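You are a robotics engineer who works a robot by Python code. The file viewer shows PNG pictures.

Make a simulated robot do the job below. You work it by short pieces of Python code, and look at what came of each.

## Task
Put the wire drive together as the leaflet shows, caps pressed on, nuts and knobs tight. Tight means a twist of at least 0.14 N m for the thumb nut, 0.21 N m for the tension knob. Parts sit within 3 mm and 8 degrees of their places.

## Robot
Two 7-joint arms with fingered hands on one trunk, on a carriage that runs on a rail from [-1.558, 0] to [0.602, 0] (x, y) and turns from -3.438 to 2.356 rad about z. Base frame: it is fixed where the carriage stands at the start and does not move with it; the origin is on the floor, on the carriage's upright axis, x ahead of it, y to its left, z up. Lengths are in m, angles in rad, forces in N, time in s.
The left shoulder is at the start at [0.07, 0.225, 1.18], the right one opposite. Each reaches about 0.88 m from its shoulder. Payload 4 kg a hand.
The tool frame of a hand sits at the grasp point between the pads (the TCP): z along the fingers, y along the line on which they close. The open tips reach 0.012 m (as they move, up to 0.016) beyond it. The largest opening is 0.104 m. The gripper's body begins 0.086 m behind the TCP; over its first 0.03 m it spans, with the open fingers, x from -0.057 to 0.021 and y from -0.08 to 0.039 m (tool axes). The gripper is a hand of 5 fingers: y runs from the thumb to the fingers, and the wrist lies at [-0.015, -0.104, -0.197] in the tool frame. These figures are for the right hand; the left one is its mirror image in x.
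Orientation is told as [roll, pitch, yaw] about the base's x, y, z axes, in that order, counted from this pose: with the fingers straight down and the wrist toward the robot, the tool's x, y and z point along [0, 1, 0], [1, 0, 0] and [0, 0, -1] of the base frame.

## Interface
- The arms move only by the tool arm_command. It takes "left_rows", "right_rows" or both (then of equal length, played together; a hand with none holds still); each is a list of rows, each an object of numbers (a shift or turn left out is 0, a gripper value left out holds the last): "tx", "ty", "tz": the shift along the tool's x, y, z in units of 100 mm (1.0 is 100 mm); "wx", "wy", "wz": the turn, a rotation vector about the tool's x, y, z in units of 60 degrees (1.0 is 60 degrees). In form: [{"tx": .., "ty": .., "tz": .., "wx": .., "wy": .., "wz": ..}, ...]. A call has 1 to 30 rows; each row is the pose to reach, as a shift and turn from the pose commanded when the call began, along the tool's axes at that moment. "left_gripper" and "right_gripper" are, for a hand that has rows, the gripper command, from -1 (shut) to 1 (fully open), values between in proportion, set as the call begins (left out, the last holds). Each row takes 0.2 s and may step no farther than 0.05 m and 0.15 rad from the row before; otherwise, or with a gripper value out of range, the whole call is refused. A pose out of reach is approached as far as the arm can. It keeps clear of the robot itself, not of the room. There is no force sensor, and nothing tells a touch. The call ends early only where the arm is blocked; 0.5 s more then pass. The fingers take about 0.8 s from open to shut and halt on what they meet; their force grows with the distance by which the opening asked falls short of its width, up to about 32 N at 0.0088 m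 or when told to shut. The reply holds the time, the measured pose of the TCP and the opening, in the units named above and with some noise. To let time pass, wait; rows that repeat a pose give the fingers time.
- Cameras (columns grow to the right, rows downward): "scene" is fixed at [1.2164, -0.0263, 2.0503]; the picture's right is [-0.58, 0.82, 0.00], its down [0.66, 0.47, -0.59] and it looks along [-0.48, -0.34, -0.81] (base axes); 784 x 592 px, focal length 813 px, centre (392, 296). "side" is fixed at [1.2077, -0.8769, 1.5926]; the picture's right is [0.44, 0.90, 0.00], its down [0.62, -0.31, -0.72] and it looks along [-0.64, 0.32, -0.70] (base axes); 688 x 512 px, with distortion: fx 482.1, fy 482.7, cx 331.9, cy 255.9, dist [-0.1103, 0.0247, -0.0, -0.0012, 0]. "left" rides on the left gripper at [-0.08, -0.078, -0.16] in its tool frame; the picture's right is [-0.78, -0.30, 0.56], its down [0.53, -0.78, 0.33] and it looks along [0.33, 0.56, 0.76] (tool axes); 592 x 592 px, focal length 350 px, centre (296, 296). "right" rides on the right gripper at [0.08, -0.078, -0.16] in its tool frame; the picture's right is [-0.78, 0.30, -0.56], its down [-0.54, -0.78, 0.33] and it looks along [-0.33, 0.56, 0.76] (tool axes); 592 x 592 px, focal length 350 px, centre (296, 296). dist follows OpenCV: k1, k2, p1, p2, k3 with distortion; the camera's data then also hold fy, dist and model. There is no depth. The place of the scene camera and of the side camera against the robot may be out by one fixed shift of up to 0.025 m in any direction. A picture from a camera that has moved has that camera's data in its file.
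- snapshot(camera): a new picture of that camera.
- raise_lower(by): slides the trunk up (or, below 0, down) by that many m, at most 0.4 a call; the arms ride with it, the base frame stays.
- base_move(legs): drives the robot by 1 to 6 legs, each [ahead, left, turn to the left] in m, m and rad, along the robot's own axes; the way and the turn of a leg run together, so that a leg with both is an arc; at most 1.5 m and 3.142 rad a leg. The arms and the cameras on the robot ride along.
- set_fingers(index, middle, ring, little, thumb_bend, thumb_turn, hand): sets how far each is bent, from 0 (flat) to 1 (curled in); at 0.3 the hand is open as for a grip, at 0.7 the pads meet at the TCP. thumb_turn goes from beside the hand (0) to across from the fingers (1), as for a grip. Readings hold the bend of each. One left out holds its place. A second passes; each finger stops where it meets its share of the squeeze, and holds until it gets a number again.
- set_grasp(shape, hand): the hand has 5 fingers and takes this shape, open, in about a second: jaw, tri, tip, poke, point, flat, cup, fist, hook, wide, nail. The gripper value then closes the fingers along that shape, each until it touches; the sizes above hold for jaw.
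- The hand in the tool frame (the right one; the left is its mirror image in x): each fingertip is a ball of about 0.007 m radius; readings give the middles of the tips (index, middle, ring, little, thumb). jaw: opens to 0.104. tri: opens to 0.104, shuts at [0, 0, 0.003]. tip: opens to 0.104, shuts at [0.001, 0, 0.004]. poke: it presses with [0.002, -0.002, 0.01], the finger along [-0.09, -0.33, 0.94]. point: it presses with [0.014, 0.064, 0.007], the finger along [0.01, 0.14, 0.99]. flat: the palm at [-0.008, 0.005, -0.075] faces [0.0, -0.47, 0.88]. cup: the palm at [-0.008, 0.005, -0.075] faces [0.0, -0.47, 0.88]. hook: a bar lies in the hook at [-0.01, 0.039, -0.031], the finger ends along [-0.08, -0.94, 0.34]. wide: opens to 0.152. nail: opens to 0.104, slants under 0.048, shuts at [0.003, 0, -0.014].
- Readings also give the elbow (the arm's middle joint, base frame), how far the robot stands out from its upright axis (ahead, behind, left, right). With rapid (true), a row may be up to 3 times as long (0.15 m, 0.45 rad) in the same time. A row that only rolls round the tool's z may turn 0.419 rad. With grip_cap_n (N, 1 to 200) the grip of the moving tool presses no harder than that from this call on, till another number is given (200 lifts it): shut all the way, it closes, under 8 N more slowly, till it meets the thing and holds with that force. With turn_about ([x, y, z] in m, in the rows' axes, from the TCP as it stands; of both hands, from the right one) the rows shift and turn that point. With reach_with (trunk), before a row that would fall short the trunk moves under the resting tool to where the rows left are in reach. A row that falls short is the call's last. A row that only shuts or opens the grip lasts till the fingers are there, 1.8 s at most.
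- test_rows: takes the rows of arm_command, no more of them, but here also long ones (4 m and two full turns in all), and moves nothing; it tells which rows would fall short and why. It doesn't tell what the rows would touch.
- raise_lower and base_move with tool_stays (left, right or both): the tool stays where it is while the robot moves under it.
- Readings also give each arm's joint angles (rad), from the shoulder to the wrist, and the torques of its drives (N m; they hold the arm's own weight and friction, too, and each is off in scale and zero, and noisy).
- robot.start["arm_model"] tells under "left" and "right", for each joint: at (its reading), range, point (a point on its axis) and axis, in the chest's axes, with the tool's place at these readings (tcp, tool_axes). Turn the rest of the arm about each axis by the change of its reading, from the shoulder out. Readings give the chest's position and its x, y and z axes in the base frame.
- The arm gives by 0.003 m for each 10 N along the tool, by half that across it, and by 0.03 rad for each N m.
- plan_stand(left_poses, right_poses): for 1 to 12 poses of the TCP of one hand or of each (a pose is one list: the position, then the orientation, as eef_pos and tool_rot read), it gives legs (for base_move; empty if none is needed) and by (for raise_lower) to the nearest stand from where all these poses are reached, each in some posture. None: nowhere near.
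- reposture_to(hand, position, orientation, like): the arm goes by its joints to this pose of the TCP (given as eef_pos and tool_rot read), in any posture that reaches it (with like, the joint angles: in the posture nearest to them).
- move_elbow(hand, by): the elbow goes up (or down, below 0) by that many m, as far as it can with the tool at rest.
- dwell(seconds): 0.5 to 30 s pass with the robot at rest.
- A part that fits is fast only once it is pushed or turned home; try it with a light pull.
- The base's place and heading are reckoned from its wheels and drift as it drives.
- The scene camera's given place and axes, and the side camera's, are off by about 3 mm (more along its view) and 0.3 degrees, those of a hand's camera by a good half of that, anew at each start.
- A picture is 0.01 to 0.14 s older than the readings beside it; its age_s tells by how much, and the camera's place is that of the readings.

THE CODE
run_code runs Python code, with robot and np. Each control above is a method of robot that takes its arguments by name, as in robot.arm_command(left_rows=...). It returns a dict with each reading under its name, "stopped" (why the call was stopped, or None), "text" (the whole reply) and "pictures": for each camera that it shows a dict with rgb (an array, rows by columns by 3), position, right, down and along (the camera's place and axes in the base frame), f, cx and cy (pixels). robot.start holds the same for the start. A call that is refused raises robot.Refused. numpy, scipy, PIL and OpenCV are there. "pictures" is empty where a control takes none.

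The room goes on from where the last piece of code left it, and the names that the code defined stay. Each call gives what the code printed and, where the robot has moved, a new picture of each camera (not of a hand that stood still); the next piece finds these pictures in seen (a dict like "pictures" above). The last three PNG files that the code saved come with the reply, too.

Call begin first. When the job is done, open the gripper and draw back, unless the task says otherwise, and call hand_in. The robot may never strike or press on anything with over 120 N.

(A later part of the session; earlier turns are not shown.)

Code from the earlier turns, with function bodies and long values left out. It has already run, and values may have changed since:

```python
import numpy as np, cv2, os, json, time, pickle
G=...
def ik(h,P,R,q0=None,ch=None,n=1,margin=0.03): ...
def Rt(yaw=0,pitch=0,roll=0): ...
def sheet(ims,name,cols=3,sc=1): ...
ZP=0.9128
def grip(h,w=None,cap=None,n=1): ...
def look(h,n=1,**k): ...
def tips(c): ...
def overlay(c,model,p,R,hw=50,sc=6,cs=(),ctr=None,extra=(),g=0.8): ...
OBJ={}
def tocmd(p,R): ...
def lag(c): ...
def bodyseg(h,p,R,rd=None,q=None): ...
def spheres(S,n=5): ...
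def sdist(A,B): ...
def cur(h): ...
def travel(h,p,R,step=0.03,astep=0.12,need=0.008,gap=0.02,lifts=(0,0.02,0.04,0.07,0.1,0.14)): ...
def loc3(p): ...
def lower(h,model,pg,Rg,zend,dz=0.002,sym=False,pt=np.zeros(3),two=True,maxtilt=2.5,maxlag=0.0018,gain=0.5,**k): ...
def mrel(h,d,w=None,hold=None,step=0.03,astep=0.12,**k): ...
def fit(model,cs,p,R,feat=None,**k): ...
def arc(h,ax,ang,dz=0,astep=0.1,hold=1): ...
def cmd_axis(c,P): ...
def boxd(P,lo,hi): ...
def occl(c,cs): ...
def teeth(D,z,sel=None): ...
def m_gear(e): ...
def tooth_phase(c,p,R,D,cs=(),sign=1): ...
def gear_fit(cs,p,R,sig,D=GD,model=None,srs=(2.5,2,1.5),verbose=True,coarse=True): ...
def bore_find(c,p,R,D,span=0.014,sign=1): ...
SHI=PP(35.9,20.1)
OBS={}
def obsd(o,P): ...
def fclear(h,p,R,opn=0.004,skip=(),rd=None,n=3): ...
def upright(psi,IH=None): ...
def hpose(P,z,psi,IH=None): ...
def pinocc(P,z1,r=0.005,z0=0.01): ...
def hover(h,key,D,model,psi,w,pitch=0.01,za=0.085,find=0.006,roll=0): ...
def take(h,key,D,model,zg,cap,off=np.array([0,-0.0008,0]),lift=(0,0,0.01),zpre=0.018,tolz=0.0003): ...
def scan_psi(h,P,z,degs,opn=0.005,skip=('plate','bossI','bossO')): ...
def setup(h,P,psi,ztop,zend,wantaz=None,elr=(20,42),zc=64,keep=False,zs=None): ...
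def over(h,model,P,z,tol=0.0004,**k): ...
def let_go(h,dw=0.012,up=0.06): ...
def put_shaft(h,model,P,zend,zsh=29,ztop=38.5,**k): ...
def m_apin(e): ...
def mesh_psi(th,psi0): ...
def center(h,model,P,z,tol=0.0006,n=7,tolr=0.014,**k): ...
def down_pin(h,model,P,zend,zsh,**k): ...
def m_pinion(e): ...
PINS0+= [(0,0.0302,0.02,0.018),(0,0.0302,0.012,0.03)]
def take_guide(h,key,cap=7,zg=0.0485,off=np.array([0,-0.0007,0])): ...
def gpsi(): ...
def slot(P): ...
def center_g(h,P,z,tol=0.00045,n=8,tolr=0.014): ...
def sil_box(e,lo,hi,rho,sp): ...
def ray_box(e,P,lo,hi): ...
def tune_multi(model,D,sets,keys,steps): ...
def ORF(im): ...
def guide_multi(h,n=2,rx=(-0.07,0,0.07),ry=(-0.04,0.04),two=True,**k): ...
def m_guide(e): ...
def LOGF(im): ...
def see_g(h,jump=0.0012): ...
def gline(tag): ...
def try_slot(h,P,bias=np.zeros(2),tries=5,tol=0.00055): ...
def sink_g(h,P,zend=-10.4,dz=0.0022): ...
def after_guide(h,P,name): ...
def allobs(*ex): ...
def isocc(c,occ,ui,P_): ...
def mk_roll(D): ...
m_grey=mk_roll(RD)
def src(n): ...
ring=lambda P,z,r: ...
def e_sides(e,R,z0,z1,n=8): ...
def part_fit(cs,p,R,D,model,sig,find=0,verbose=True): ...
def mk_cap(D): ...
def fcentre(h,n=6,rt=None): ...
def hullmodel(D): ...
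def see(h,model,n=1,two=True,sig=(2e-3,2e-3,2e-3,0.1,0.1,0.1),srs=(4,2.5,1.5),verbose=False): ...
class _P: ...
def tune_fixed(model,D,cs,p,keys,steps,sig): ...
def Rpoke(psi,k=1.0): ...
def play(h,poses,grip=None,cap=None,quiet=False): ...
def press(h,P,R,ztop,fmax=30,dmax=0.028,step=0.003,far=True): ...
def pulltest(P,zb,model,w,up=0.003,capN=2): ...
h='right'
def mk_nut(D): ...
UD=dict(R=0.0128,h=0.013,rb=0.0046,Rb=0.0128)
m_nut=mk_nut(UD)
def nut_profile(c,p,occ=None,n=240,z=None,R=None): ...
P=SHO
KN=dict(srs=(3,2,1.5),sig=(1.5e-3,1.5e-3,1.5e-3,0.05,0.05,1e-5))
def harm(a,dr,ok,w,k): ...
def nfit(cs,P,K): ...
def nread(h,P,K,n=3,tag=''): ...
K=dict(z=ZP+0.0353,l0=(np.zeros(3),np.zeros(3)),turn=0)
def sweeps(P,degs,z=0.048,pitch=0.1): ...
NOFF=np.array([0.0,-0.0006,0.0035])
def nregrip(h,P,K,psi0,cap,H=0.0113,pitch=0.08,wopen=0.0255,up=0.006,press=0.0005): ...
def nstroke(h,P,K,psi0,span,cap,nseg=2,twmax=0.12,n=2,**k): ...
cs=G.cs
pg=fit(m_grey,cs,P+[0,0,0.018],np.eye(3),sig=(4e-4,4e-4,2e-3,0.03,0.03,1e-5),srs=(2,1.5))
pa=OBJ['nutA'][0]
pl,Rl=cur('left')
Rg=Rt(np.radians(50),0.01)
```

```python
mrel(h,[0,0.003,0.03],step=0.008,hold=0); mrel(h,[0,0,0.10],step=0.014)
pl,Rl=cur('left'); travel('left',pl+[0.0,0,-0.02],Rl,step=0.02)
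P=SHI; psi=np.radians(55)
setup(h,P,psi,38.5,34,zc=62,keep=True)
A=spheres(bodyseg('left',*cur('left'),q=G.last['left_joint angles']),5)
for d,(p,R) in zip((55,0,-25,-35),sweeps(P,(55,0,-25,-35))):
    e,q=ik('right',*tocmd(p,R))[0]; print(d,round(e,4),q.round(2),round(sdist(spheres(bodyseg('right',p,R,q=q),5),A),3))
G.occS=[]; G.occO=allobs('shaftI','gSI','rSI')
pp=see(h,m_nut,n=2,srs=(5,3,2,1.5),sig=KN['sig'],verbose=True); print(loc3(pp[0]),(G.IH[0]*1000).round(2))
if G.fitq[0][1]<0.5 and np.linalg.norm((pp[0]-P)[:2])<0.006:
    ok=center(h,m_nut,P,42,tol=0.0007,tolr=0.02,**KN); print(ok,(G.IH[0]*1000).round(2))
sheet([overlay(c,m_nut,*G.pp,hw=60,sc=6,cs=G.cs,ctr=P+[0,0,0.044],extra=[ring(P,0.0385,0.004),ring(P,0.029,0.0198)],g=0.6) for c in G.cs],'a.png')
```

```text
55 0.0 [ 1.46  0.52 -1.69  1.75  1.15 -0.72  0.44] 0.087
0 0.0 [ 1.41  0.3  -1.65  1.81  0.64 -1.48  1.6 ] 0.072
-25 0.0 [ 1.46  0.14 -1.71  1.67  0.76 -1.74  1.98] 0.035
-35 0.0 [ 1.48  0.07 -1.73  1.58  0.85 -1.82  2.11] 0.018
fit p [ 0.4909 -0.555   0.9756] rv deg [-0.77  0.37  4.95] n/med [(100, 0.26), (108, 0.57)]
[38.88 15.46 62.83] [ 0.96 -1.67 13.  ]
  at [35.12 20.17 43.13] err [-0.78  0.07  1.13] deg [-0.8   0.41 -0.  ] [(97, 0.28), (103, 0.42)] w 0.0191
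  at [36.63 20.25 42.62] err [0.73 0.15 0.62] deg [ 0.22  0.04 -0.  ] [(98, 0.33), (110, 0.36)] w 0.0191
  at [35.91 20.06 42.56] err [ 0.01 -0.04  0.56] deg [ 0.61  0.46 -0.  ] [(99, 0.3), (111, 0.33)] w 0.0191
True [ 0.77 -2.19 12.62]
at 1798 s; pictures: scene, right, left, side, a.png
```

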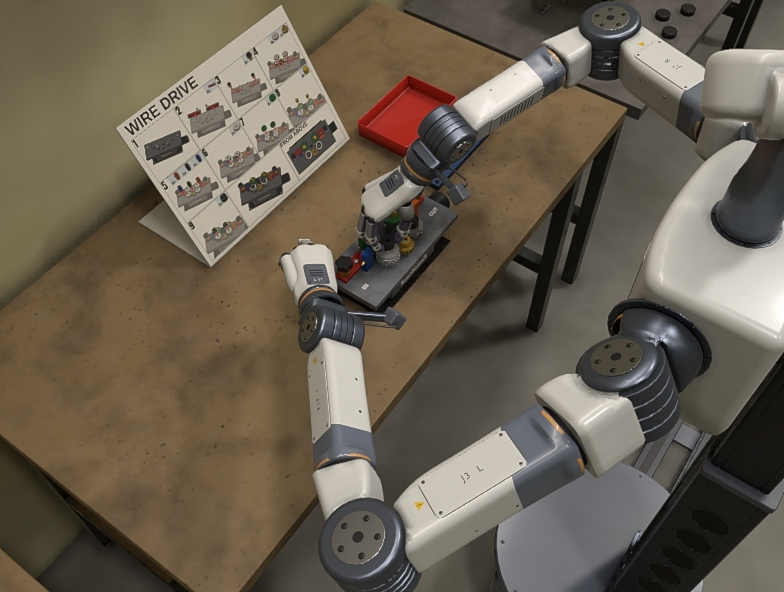

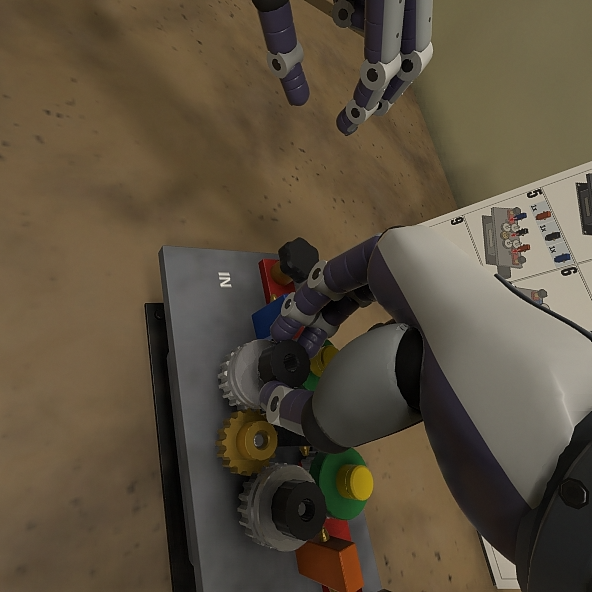

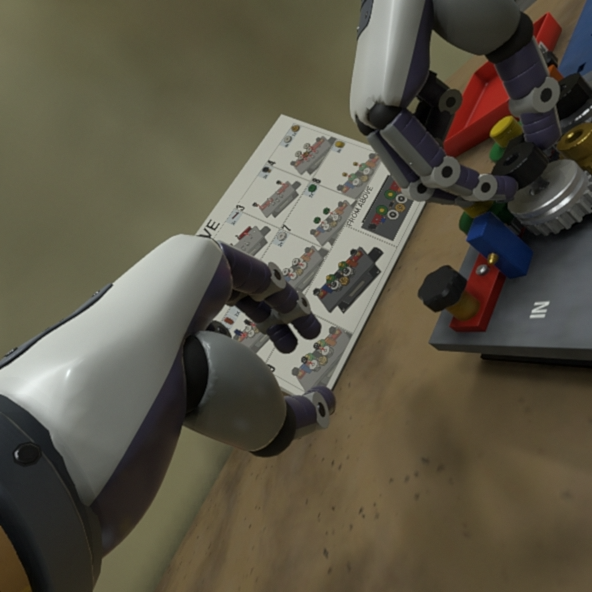

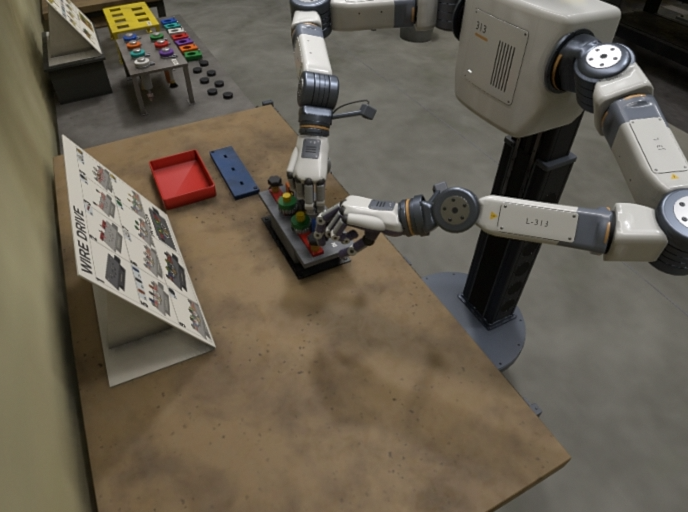

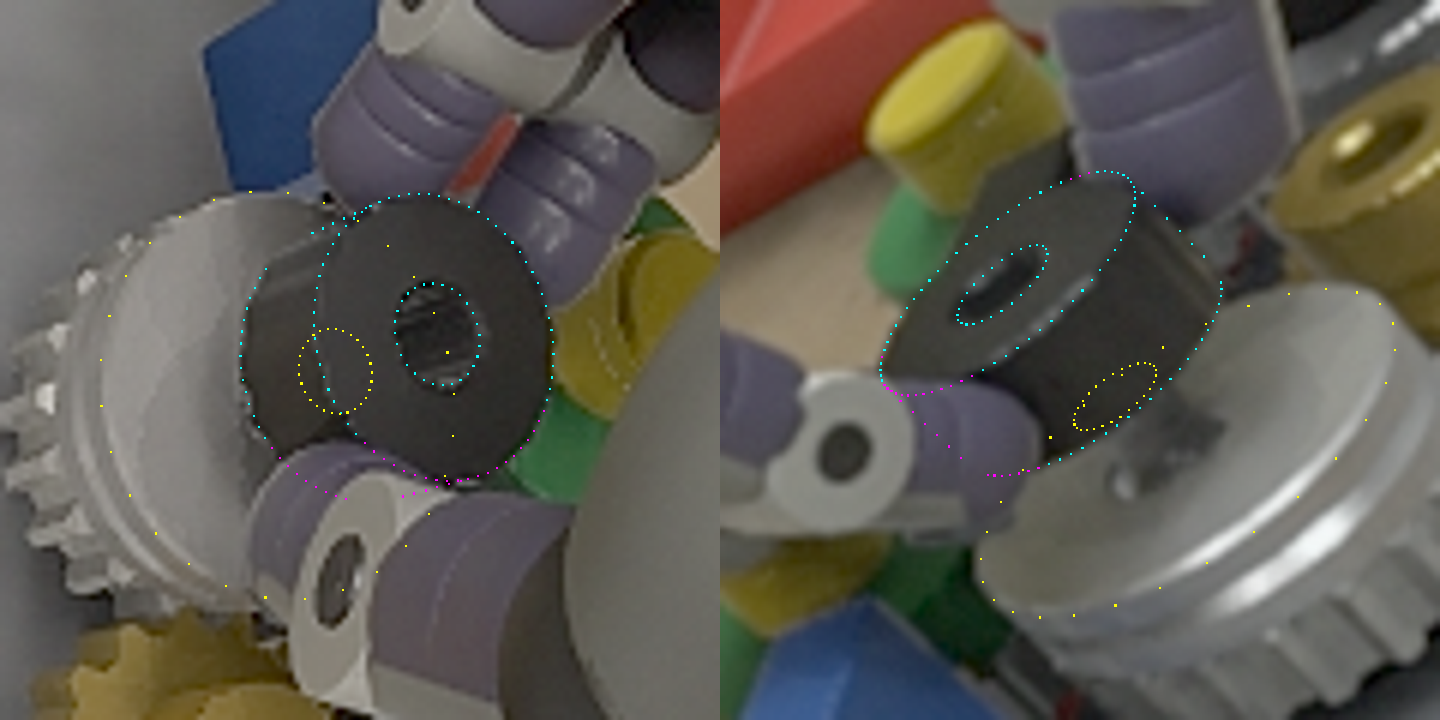

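```python
r=lower(h,m_nut,P,np.eye(3),33.5,dz=0.001,sym=True,maxlag=0.0020,gain=0.5,maxtilt=4,**KN); print(r)
K=dict(z=ZP+0.0354,l0=(np.zeros(3),np.zeros(3)),turn=0); nread(h,P,K,n=2,tag='rest')
sheet([overlay(c,m_nut,*G.pp,hw=50,sc=7,cs=G.cs,ctr=P+[0,0,0.040],extra=[ring(P,0.0385,0.004)],g=0.6) for c in G.cs],'a.png')
print([(d,fclear(h,*hpose(P,35,np.radians(d)),opn=0,skip=('plate','shaftI','rSI','rAI'),n=1)[0]) for d in (55,45,35,15,-15,-25)])
```

```text
at [35.56 19.75 42.47] lag 0.90 deg [ 0.57  0.47 -0.  ] [(99, 0.36), (110, 0.39)] w 0.0191 F [-0.4  0.3  0.3]
  at [35.48 19.66 40.64] lag 0.08 deg [ 0.26  0.19 -0.  ] [(99, 0.33), (113, 0.32)] w 0.0191 F [ 0.8 -0.7 -0.9]
  at [36.25 19.88 39.95] lag 0.39 deg [ 0.18 -0.01 -0.  ] [(96, 0.38), (110, 0.31)] w 0.0191 F [-0.1  0.3 -0.1]
  at [35.81 20.9  38.85] lag 0.29 deg [ 0.03  0.26 -0.  ] [(99, 0.33), (109, 0.34)] w 0.0191 F [-0.4  0.3  0.1]
  at [35.6  20.88 37.75] lag 0.19 deg [-0.2   0.43 -0.  ] [(99, 0.34), (109, 0.3)] w 0.0192 F [ 0.1  0.2 -0.2]
  at [35.79 20.43 36.96] lag 0.39 deg [ 1.23  0.8  -0.  ] [(101, 0.28), (114, 0.29)] w 0.0201 F [ 0.6 -1.  -0.4]
  at [35.78 20.66 35.64] lag 0.08 deg [ 0.14  1.97 -0.  ] [(100, 0.35), (106, 0.31)] w 0.0207 F [ 0.7 -0.6  0.5]
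  at [35.76 20.54 35.55] lag 0.98 deg [-0.02  2.03 -0.  ] [(98, 0.39), (109, 0.3)] w 0.0205 F [-0.2 -2.2  0.5]
  at [35.76 20.61 35.62] lag 2.06 deg [ 0.04  2.21 -0.  ] [(99, 0.3), (107, 0.27)] w 0.0202 F [-0.4 -1.1  0.3]
lag
  rest psi 55 [35.89 20.33 35.46] tilt [-0.6  1.2] ridge 0.15 -7 w 0.0202 twist -0.053 +- 0.005 lag [ 2.4 -3.8  3.3] [ 1.  1. -3.]
[(55, ('blue', 2.4)), (45, ('blue', -0.2)), (35, ('blue', -0.6)), (15, ('capI', 2.8)), (-15, ('capI', 2.0)), (-25, ('capI', 2.1))]
at 1804 s; pictures: scene, right, side, a.png
```

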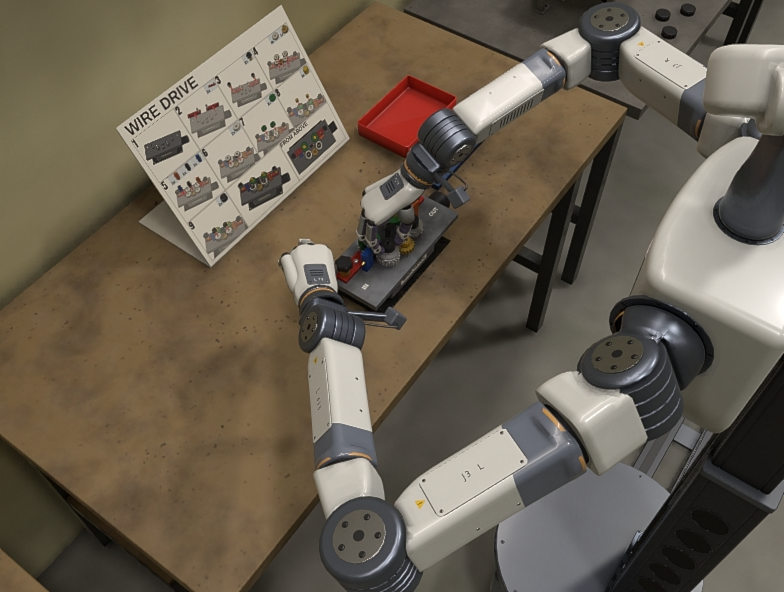

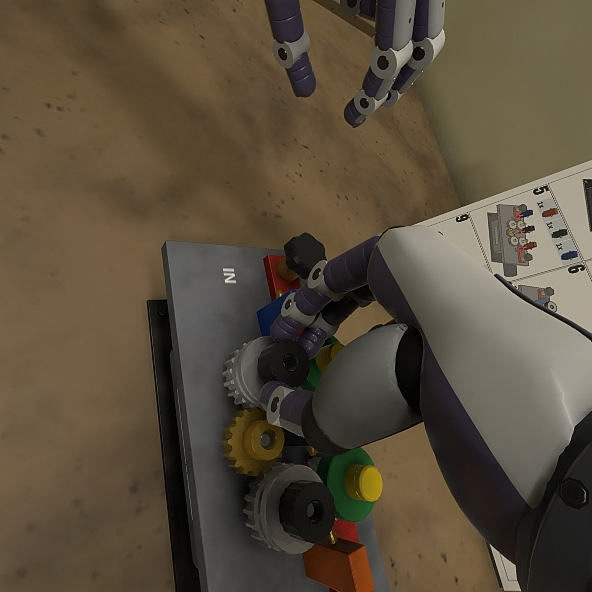

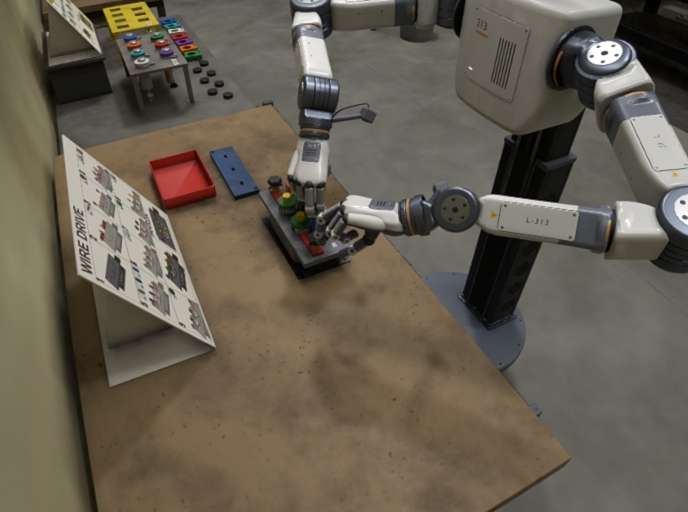

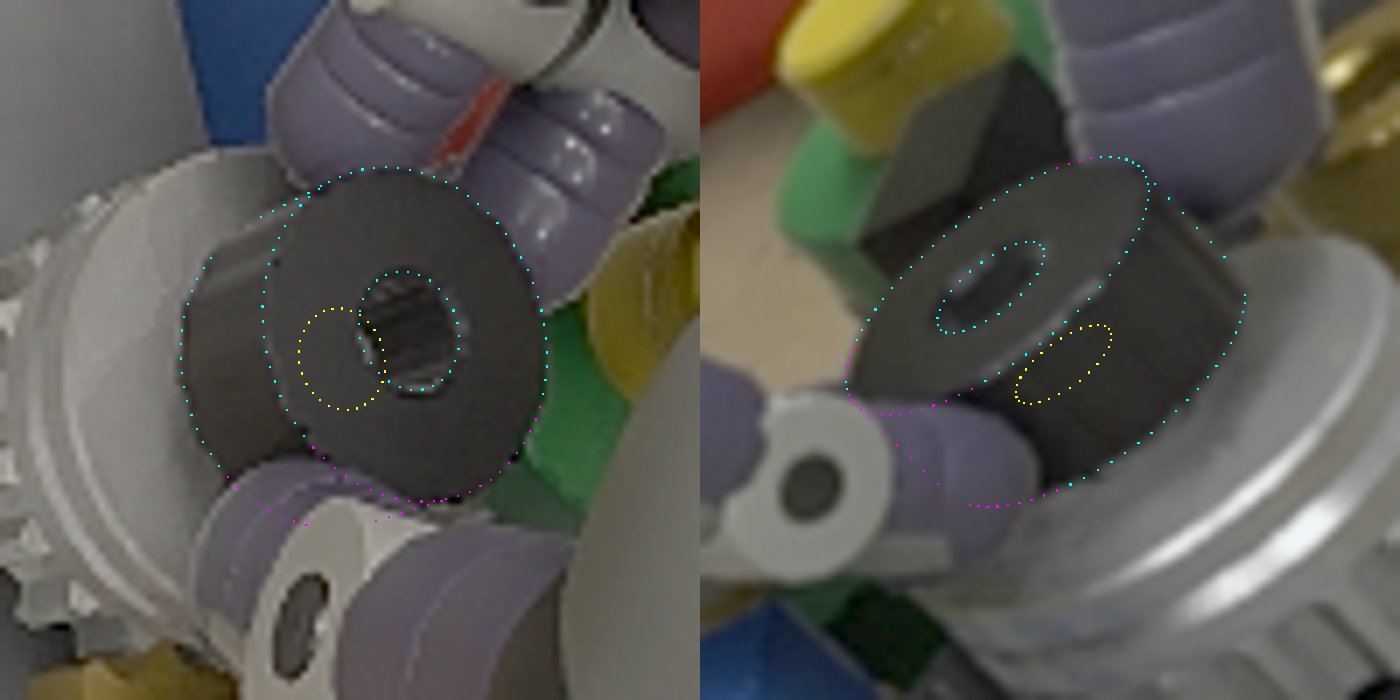

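```python
mrel(h,[0,0,0.0008]); grip(h,None,cap=10)
c=look(h); G.ax=cmd_axis(c,P); K['l0']=lag(c)
for k in range(4):
    arc(h,G.ax,-np.radians(20),dz=-0.0001); K['turn']+=20; tw=nread(h,P,K,n=2)
    if tw>0.08: break
else:
    nstroke(h,P,K,55,80,11,H=0.0112,pitch=0.11,nseg=4,twmax=0.05)
    print((tips(G.cs[0])[[0,1,4],2]-K['z'])*1000)
    for z in (34,33,32,31):
        print(z,[(d,fclear(h,P+[0,0,z/1000+0.0112]-Rt(np.radians(d),0.11)@NOFF,Rt(np.radians(d),0.11),opn=0,skip=('plate','shaftI','rSI','rAI'),n=1)[0]) for d in (55,45,35,22,15,-15,-28)])
sheet([overlay(c,m_nut,*G.pp,hw=60,sc=6,cs=G.cs,ctr=P+[0,0,0.040],g=0.6) for c in G.cs],'a.png')
```

```text
psi 35 [35.89 20.26 35.4 ] tilt [-0.4  1.4] ridge 0.15 -3 w 0.0194 twist -0.049 +- 0.008 lag [-0.  0.  0.] [-5.  1.  5.]
   psi 15 [35.96 20.18 35.4 ] tilt [-0.6  1.1] ridge 0.15 -3 w 0.0191 twist -0.050 +- 0.007 lag [-0.  -0.2  0.2] [ 4. -1.  3.]
   psi -5 [35.97 20.17 35.2 ] tilt [-0.6  0.4] ridge 0.12 -2 w 0.0191 twist -0.062 +- 0.023 lag [0.3 0.1 0. ] [-4. -1.  3.]
   psi -25 [35.95 20.13 35.01] tilt [-0.3 -0.1] ridge 0.11 3 w 0.019 twist -0.056 +- 0.004 lag [ 0.3  0.3 -0.1] [-2. -0.  4.]
  turn 80 grip err [-0.2  0.  -0.3]
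     psi 55 [35.8  20.16 35.06] tilt [-0.9  0.5] ridge 0.13 0 w 0.0174 twist -0.103 +- 0.008 lag [ 0.4 -0.1 -0.1] [ 0.  0. -0.]
     psi 35 [35.77 20.27 35.07] tilt [-0.7  0.6] ridge 0.09 9 w 0.0182 twist -0.078 +- 0.009 lag [-0.1  0.3 -0.5] [ 1. -2.  5.]
     psi 15 [35.84 20.29 35.07] tilt [-0.9  0.7] ridge 0.03 -10 w 0.0183 twist -0.065 +- 0.006 lag [ 0.1  0.2 -0.6] [-2.  1. -2.]
     psi -5 [35.84 20.26 34.99] tilt [-0.8  0.6] ridge 0.07 -5 w 0.0185 twist -0.102 +- 0.021 lag [-0.5  0.4 -0.5] [ 0. -2.  4.]
     psi -24 [35.91 20.16 34.71] tilt [-0.5 -0.3] ridge 0.17 6 w 0.0179 twist -0.058 +- 0.012 lag [-0.1  0.4 -0.4] [ 3. -1. 10.]
[11.7691 11.4409  8.2782]
34 [(55, ('blue', 5.2)), (45, ('blue', 2.9)), (35, ('blue', 1.8)), (22, ('blue', 2.7)), (15, ('blue', 4.1)), (-15, ('capI', 5.0)), (-28, ('black', 4.0))]
33 [(55, ('blue', 4.6)), (45, ('blue', 2.2)), (35, ('blue', 1.2)), (22, ('blue', 2.4)), (15, ('blue', 3.7)), (-15, ('capI', 4.4)), (-28, ('black', 3.5))]
32 [(55, ('blue', 4.0)), (45, ('blue', 1.5)), (35, ('blue', 0.6)), (22, ('blue', 2.0)), (15, ('blue', 3.5)), (-15, ('capI', 3.8)), (-28, ('black', 3.1))]
31 [(55, ('blue', 3.5)), (45, ('blue', 0.9)), (35, ('blue', -0.1)), (22, ('blue', 1.6)), (15, ('capI', 2.9)), (-15, ('capI', 3.0)), (-28, ('black', 2.7))]
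at 1834 s; pictures: scene, right, side, a.png
```

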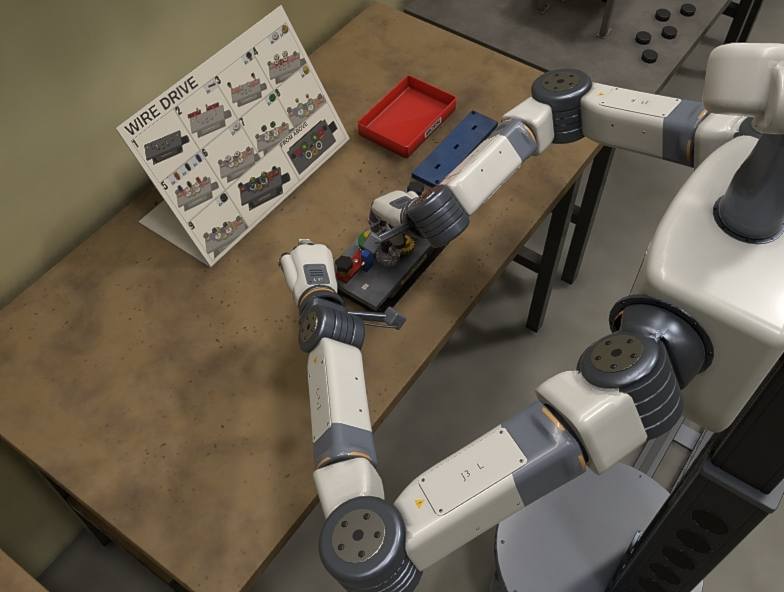

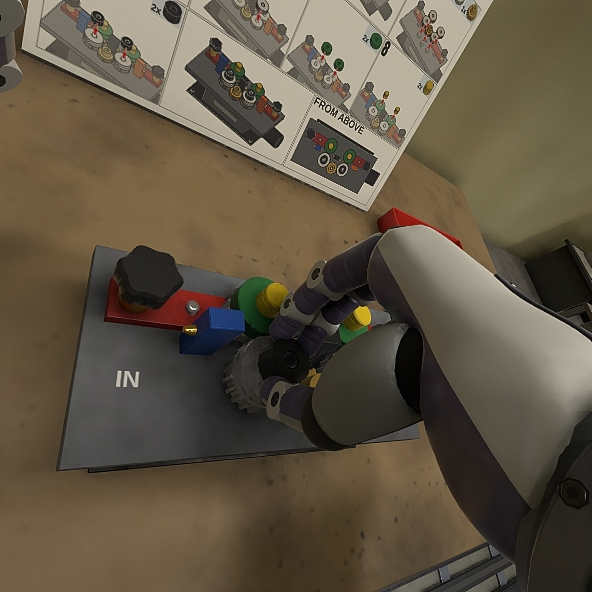

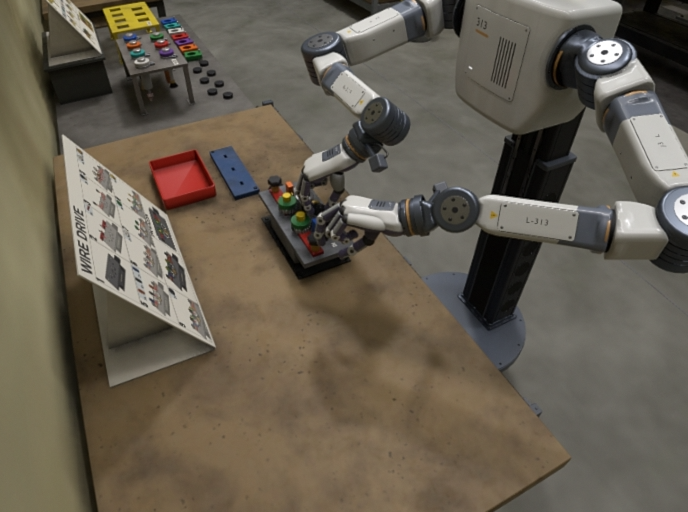

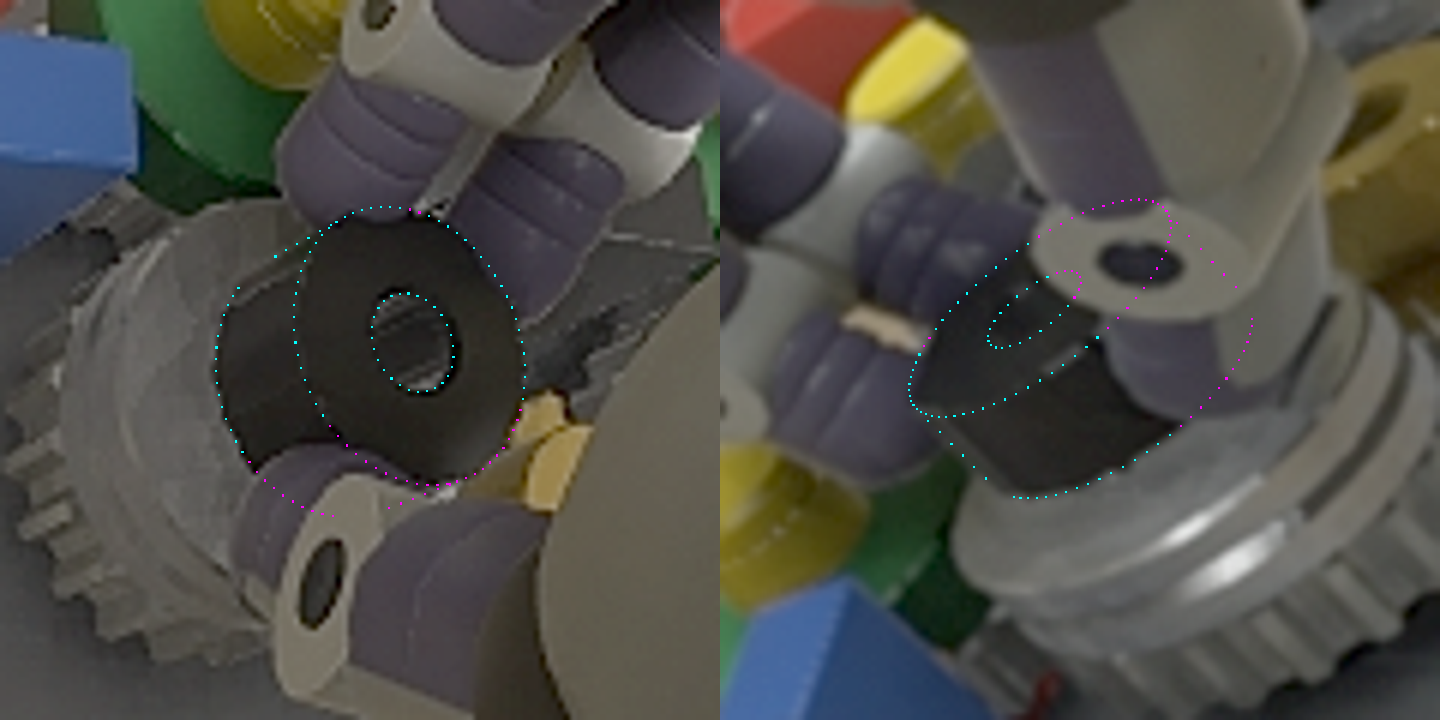

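```python
for i in range(10):
    if nstroke(h,P,K,55,80,11,H=0.0115,pitch=0.105,nseg=1,twmax=0.03): print('stop'); break
    if K['z']<ZP+0.0322: break
print((tips(G.cs[0])[[0,1,4],2]-K['z'])*1000, G.last['chest position'],K['turn'])
sheet([overlay(c,m_nut,*G.pp,hw=60,sc=6,cs=G.cs,ctr=P+[0,0,0.040],g=0.6) for c in G.cs],'a.png')
```

```text
turn 160 grip err [-0.2  0.2  0.1]
     psi 55 [35.77 20.18 34.83] tilt [-0.9  0.7] ridge 0.25 -4 w 0.0175 twist -0.054 +- 0.025 lag [-0.2 -0.2  0.3] [0. 0. 0.]
     psi -25 [35.88 20.22 34.31] tilt [-0.3 -0.1] ridge 0.25 7 w 0.0188 twist -0.102 +- 0.001 lag [-0.7  0.4  0.1] [ 7. -4. -1.]
  turn 240 grip err [-0.2 -0.3  0.5]
     psi 55 [35.76 20.22 34.44] tilt [-0.7  0.4] ridge 0.13 2 w 0.0176 twist -0.051 +- 0.019 lag [0.  0.  0.1] [-0.  1.  2.]
     psi -25 [35.87 20.2  33.95] tilt [-0.4 -0.5] ridge 0.14 10 w 0.0174 twist -0.079 +- 0.004 lag [-0.4  0.6  0.4] [-4. -2.  2.]
  turn 320 grip err [ 0.1  0.1 -0.3]
     psi 55 [35.75 20.25 34.21] tilt [-0.6  0.6] ridge 0.09 -10 w 0.0179 twist -0.078 +- 0.004 lag [ 0.8 -0.2  0.1] [-0.  0.  0.]
     psi -25 [35.9  20.16 33.73] tilt [-0.2 -0.8] ridge 0.18 6 w 0.0179 twist -0.071 +- 0.001 lag [-0.2  0.3 -0.1] [ 1.  3. -5.]
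  turn 400 grip err [-0.5  0.3  0.1]
     psi 55 [35.84 20.22 34.02] tilt [-0.6  0.7] ridge 0.17 3 w 0.0183 twist -0.044 +- 0.012 lag [-0.1  0.  -0.2] [ 0.  0. -0.]
     psi -25 [35.81 20.15 33.29] tilt [-0.  -0.7] ridge 0.10 -9 w 0.0194 twist -0.074 +- 0.013 lag [-0.2  0.8 -0.6] [-2.  3.  5.]
  turn 480 grip err [ 0.2 -0.3 -0.3]
     psi 55 [35.76 20.25 33.78] tilt [-0.7  0.5] ridge 0.07 -4 w 0.0165 twist -0.083 +- 0.000 lag [0.6 0.4 0.3] [ 0.  1. -1.]
     psi -25 [35.81 20.22 33.19] tilt [-0.1 -0.4] ridge 0.18 3 w 0.0175 twist -0.051 +- 0.016 lag [0.7 0.2 0.5] [ 2.  1. -0.]
  turn 560 grip err [-0.2  0.4 -0. ]
     psi 55 [35.81 20.22 33.47] tilt [-0.7  0.3] ridge 0.15 0 w 0.0157 twist -0.106 +- 0.002 lag [ 0.2 -0.1  0.2] [ 0.  0. -1.]
     psi -24 [35.94 20.11 32.93] tilt [-0.4 -0.3] ridge 0.13 -4 w 0.0162 twist -0.078 +- 0.016 lag [-0.1  0.1 -0.1] [ 1.  2. 12.]
  turn 640 grip err [-0.1  0.2 -0.5]
     psi 55 [35.73 20.31 33.14] tilt [-0.8  0.5] ridge 0.11 -8 w 0.0189 twist -0.049 +- 0.004 lag [-0.1  0.1  0.2] [-0.  0.  1.]
     psi -25 [35.95 20.22 32.61] tilt [-0.4 -0.1] ridge 0.13 6 w 0.0194 twist -0.093 +- 0.018 lag [-0.2  0.5  0.3] [-6. -1.  6.]
  turn 720 grip err [0.5 0.3 0.5]
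     psi 55 [35.8  20.23 32.86] tilt [-0.7  0.7] ridge 0.11 4 w 0.0197 twist -0.075 +- 0.007 lag [ 0.   0.1 -0.1] [ 0.  0. -0.]
     psi -25 [35.91 20.11 32.34] tilt [-0.2 -0.5] ridge 0.06 2 w 0.0193 twist -0.086 +- 0.022 lag [-0.5  0.8  0.1] [ 1. -2.  6.]
  turn 800 grip err [0.7 0.  0. ]
     psi 55 [35.87 20.26 32.72] tilt [-0.8  0.8] ridge 0.07 1 w 0.0169 twist -0.091 +- 0.039 lag [0.2 0.  0.4] [-1. -0.  0.]
     psi -25 [35.86 20.13 32.1 ] tilt [-0.2 -0.5] ridge 0.04 11 w 0.017 twist -0.044 +- 0.001 lag [-0.5  0.7  0.1] [3. 1. 6.]
[12.7398 12.2865  9.4034] [0.4634, -0.0004, 1.2394] 880.0
at 1961 s; pictures: scene, side, a.png
```

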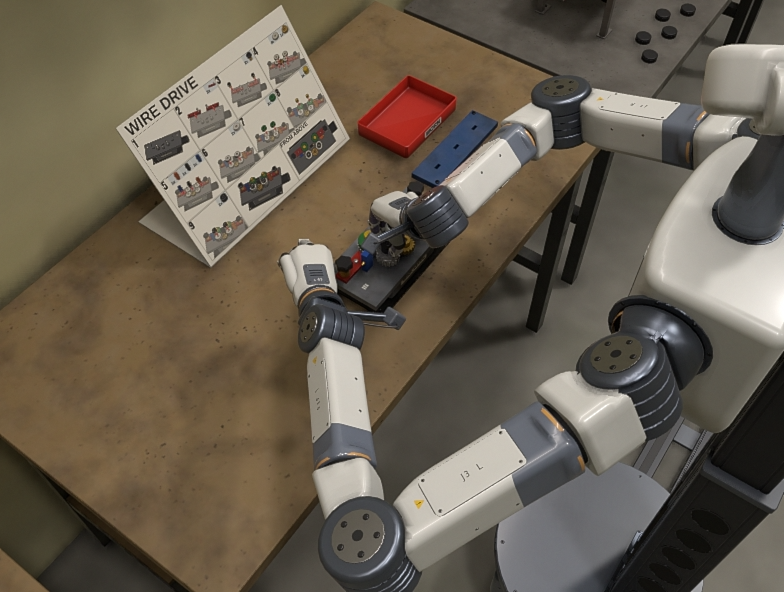

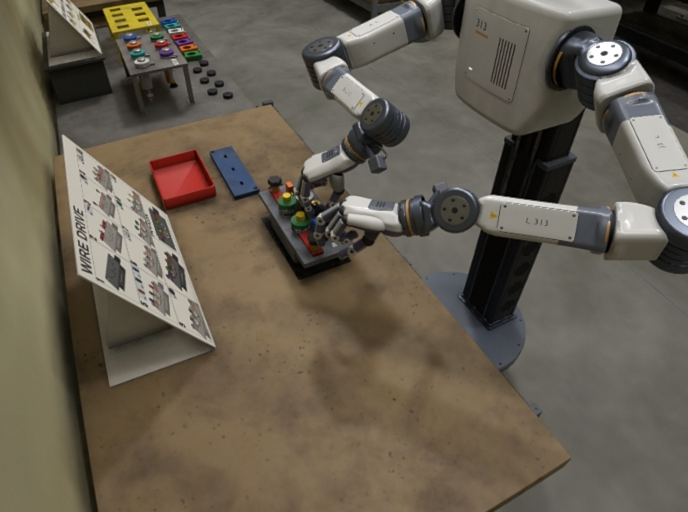

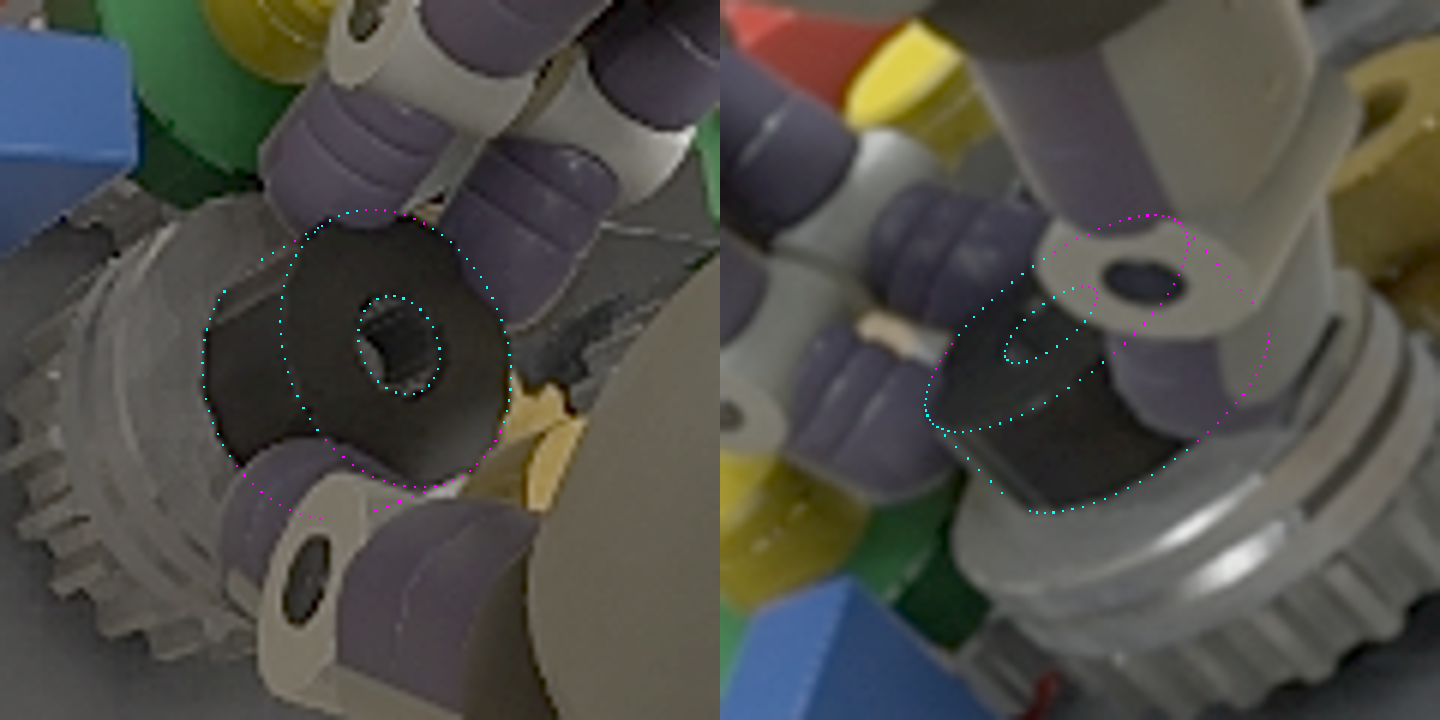

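```python
done=False
for i in range(11):
    if nstroke(h,P,K,17,45,12,H=0.0115,pitch=0.085,nseg=1 if K['turn']<1300 else 2,twmax=0.02): done=True; break
print(done,(tips(G.cs[0])[[0,1,4],2]-K['z'])*1000,K['turn'])
sheet([overlay(c,m_nut,*G.pp,hw=60,sc=6,cs=G.cs,ctr=P+[0,0,0.040],g=0.6) for c in G.cs],'a.png')
```

```text
turn 880 grip err [-0.7 -0.   0.1]
     psi 17 [35.91 20.26 32.47] tilt [-0.7  0.8] ridge 0.18 7 w 0.0174 twist -0.092 +- 0.000 lag [0.6 0.4 0.3] [ 0.  0. -0.]
     psi -28 [35.92 20.19 32.11] tilt [-0.3  0.1] ridge 0.17 8 w 0.0173 twist -0.080 +- 0.030 lag [0.5 0.  0.3] [ 2. -2.  5.]
  turn 925 grip err [-0.6  0.  -0.1]
     psi 17 [35.85 20.25 32.26] tilt [-0.8  0.7] ridge 0.15 8 w 0.015 twist -0.072 +- 0.001 lag [-0.3  0.1  0.1] [ 1.  1. -0.]
     psi -28 [35.85 20.2  31.79] tilt [-0.6 -0.2] ridge 0.11 8 w 0.0154 twist -0.068 +- 0.001 lag [-0.3  0.9 -0. ] [1. 2. 0.]
  turn 970 grip err [0.4 0.3 0.1]
     psi 17 [35.87 20.28 32.17] tilt [-0.8  0.7] ridge 0.23 7 w 0.0181 twist -0.072 +- 0.001 lag [-0.1  0.2  0.1] [ 0.  0. -0.]
     psi -28 [35.91 20.12 31.7 ] tilt [-0.1 -0.5] ridge 0.24 -10 w 0.0182 twist -0.060 +- 0.000 lag [ 0.2 -0.2  0.3] [ 1. -1.  5.]
  turn 1015 grip err [ 0.3  0.4 -0.3]
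     psi 17 [35.84 20.26 31.94] tilt [-0.8  0.7] ridge 0.15 9 w 0.0181 twist -0.097 +- 0.000 lag [0.6 0.3 0.1] [-1. -0. -0.]
     psi -28 [35.87 20.18 31.44] tilt [-0.3 -0.3] ridge 0.02 -7 w 0.0191 twist -0.061 +- 0.013 lag [ 0.5 -0.2  0.3] [ 2. -2.  1.]
  turn 1060 grip err [-0.1 -0.2  0.1]
     psi 17 [35.91 20.29 31.88] tilt [-1.   0.7] ridge 0.12 9 w 0.0173 twist -0.089 +- 0.009 lag [ 0.1  0.5 -0.6] [ 2.  0. -0.]
     psi -28 [35.92 20.17 31.41] tilt [-0.3 -0.2] ridge 0.07 9 w 0.0177 twist -0.065 +- 0.005 lag [ 0.6  0.7 -0.8] [ 2. -1.  1.]
  turn 1105 grip err [-0.6 -0.   0.1]
     psi 17 [35.86 20.33 31.7 ] tilt [-0.6  0.9] ridge 0.08 -6 w 0.0178 twist -0.085 +- 0.004 lag [ 0.4 -0.1  0.2] [ 0. -0.  0.]
     psi -28 [35.86 20.16 31.22] tilt [-0.1 -0.3] ridge 0.13 2 w 0.0174 twist -0.052 +- 0.003 lag [0.4 0.1 0.1] [ 3. -1.  9.]
  turn 1150 grip err [ 0.4 -0.2 -0.5]
     psi 17 [35.9  20.25 31.56] tilt [-0.6  0.9] ridge 0.14 0 w 0.0178 twist -0.060 +- 0.024 lag [-0.1 -0.6  0.8] [-0.  0.  0.]
     psi -28 [35.84 20.18 31.01] tilt [-0.1 -0.4] ridge 0.11 0 w 0.019 twist -0.077 +- 0.013 lag [-0.7  0.1  0.7] [-4. -3.  4.]
  turn 1195 grip err [0.6 0.2 0.5]
     psi 17 [35.84 20.3  31.37] tilt [-0.7  0.6] ridge 0.10 -1 w 0.0187 twist -0.094 +- 0.008 lag [-0.   0.1 -0.1] [ 2.  0. -1.]
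     psi -28 [35.86 20.15 30.99] tilt [-0.2 -0.2] ridge 0.07 7 w 0.0174 twist -0.067 +- 0.004 lag [-0.2  0.5 -0. ] [-3. -0.  8.]
  turn 1240 grip err [-0.1 -0.2  0.5]
     psi 17 [35.84 20.28 31.26] tilt [-0.6  0.7] ridge 0.11 -0 w 0.0172 twist -0.081 +- 0.010 lag [-0.4  0.2 -1. ] [ 2.  0. -1.]
     psi -28 [35.9  20.18 30.89] tilt [-0.3 -0.2] ridge 0.13 -0 w 0.0176 twist -0.069 +- 0.003 lag [-0.2  0.4 -0.8] [ 3. -3.  3.]
  turn 1285 grip err [ 0.1  0.6 -0.5]
     psi 17 [35.83 20.33 31.19] tilt [-0.9  0.7] ridge 0.12 -1 w 0.0198 twist -0.083 +- 0.009 lag [ 0.2 -0.4 -0.2] [1. 0. 0.]
     psi -28 [35.93 20.23 30.83] tilt [-0.4  0.1] ridge 0.14 3 w 0.0193 twist -0.061 +- 0.003 lag [ 0.4  0.2 -0.3] [-1. -5.  5.]
  turn 1330 grip err [-0.4 -0.1  0.5]
     psi 17 [35.83 20.32 31.01] tilt [-0.6  0.8] ridge 0.18 5 w 0.0168 twist -0.077 +- 0.004 lag [ 0.2 -0.3  0.2] [ 0.  0. -0.]
     psi -6 [35.86 20.26 30.85] tilt [-0.4  0.4] ridge 0.19 6 w 0.017 twist -0.061 +- 0.011 lag [ 0.3 -0.1  0.3] [-2.  0. -1.]
     psi -28 [35.87 20.17 30.5 ] tilt [-0.3 -0. ] ridge 0.21 4 w 0.0178 twist -0.046 +- 0.000 lag [ 0.2  0.3 -0.3] [-3. -2. -2.]
False [12.6574 12.49   11.7046] 1375.0
at 2091 s; pictures: scene, right, side, a.png
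```

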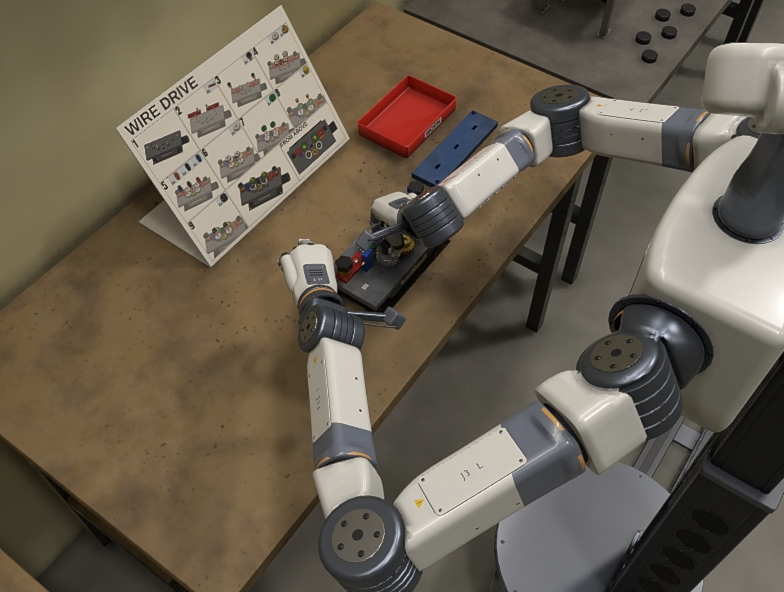

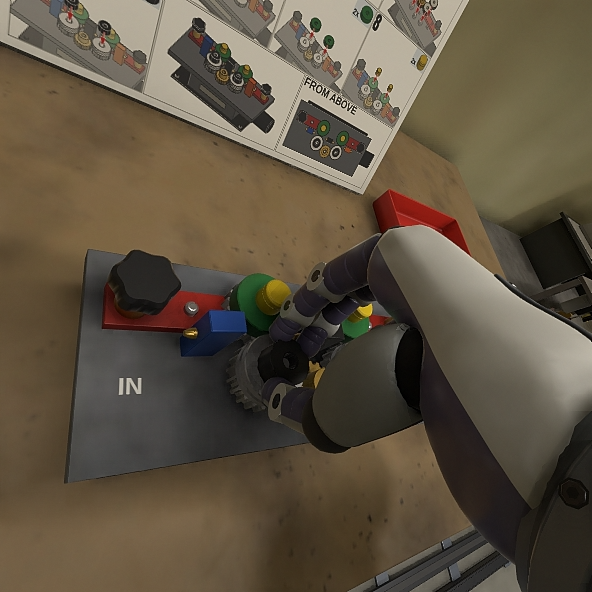

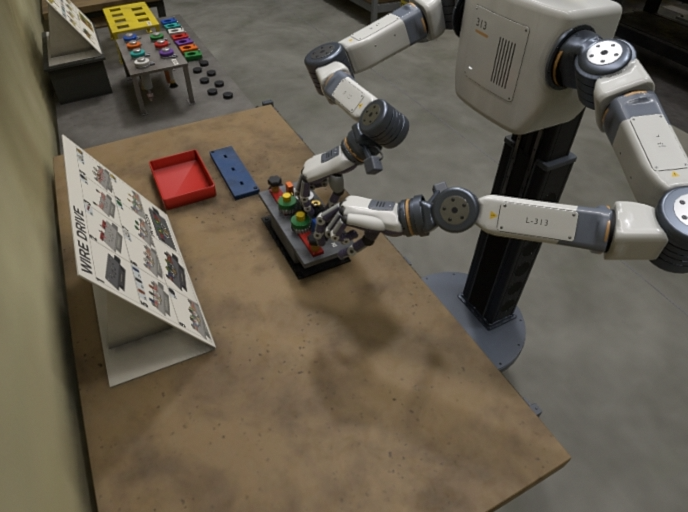

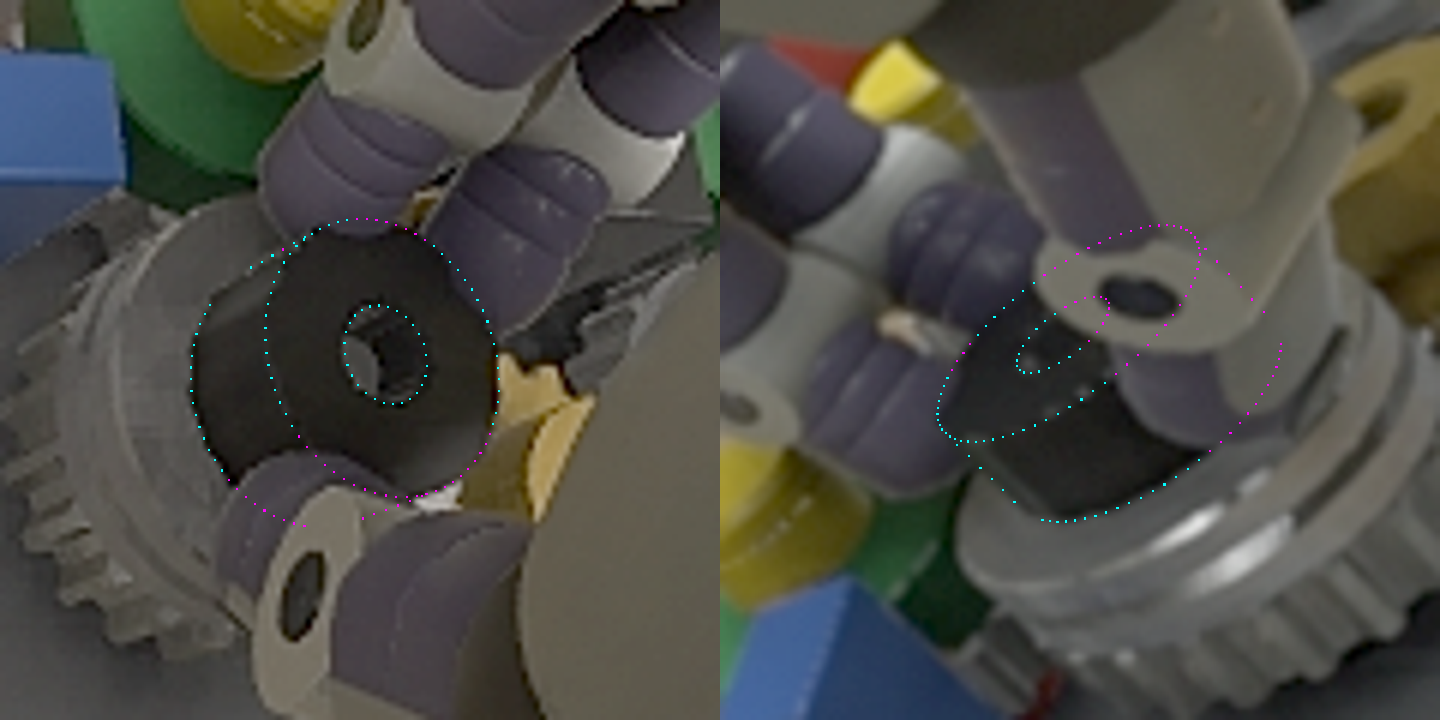

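```python
done=False
for i in range(5):
    if nstroke(h,P,K,17,45,13,H=0.0112,pitch=0.08,nseg=3,twmax=0.02): done=True; break
print(done,(tips(G.cs[0])[[0,1,4],2]-K['z'])*1000,K['turn'])
sheet([overlay(c,m_nut,*G.pp,hw=60,sc=6,cs=G.cs,ctr=P+[0,0,0.040],g=0.6) for c in G.cs],'a.png')
```

```text
turn 1375 grip err [-0.1  0.2  0.5]
     psi 17 [35.85 20.3  30.76] tilt [-0.6  0.6] ridge 0.13 3 w 0.0189 twist -0.101 +- 0.004 lag [-0.3  0.1 -0.6] [ 3.  1. -1.]
     psi 2 [35.9  20.22 30.8 ] tilt [-0.5  0.8] ridge 0.20 -8 w 0.0184 twist -0.073 +- 0.011 lag [ 0.4  0.5 -0.9] [0. 4. 6.]
     psi -12 [35.93 20.17 30.44] tilt [-0.2 -0.1] ridge 0.21 -3 w 0.0187 twist -0.083 +- 0.018 lag [-0.   0.7 -0.9] [ 0.  7. 10.]
     psi -28 [35.86 20.18 30.28] tilt [-0.2 -0. ] ridge 0.10 6 w 0.0188 twist -0.078 +- 0.006 lag [ 0.1  0.6 -1. ] [3. 4. 3.]
  turn 1420 grip err [0.1 0.4 0.5]
     psi 17 [35.87 20.32 30.64] tilt [-0.8  0.7] ridge 0.12 3 w 0.0181 twist -0.066 +- 0.003 lag [ 0.   0.5 -0.5] [1. 1. 1.]
     psi 2 [35.89 20.28 30.7 ] tilt [-0.7  0.9] ridge 0.16 -9 w 0.0195 twist -0.078 +- 0.009 lag [ 0.4  0.3 -0.5] [ 0.  1. -0.]
     psi -13 [36.   20.19 30.51] tilt [-0.4  0.3] ridge 0.18 -0 w 0.0188 twist -0.053 +- 0.002 lag [ 0.7  0.2 -0.3] [-1.  4.  2.]
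     psi -28 [35.95 20.23 30.31] tilt [-0.4  0.4] ridge 0.15 -10 w 0.0189 twist 0.023 +- 0.006 lag [ 1.7 -0.2 -0.6] [-2. -2.  9.]
True [11.2132 11.9809 10.4137] 1465.0
at 2120 s; pictures: scene, side, a.png
```

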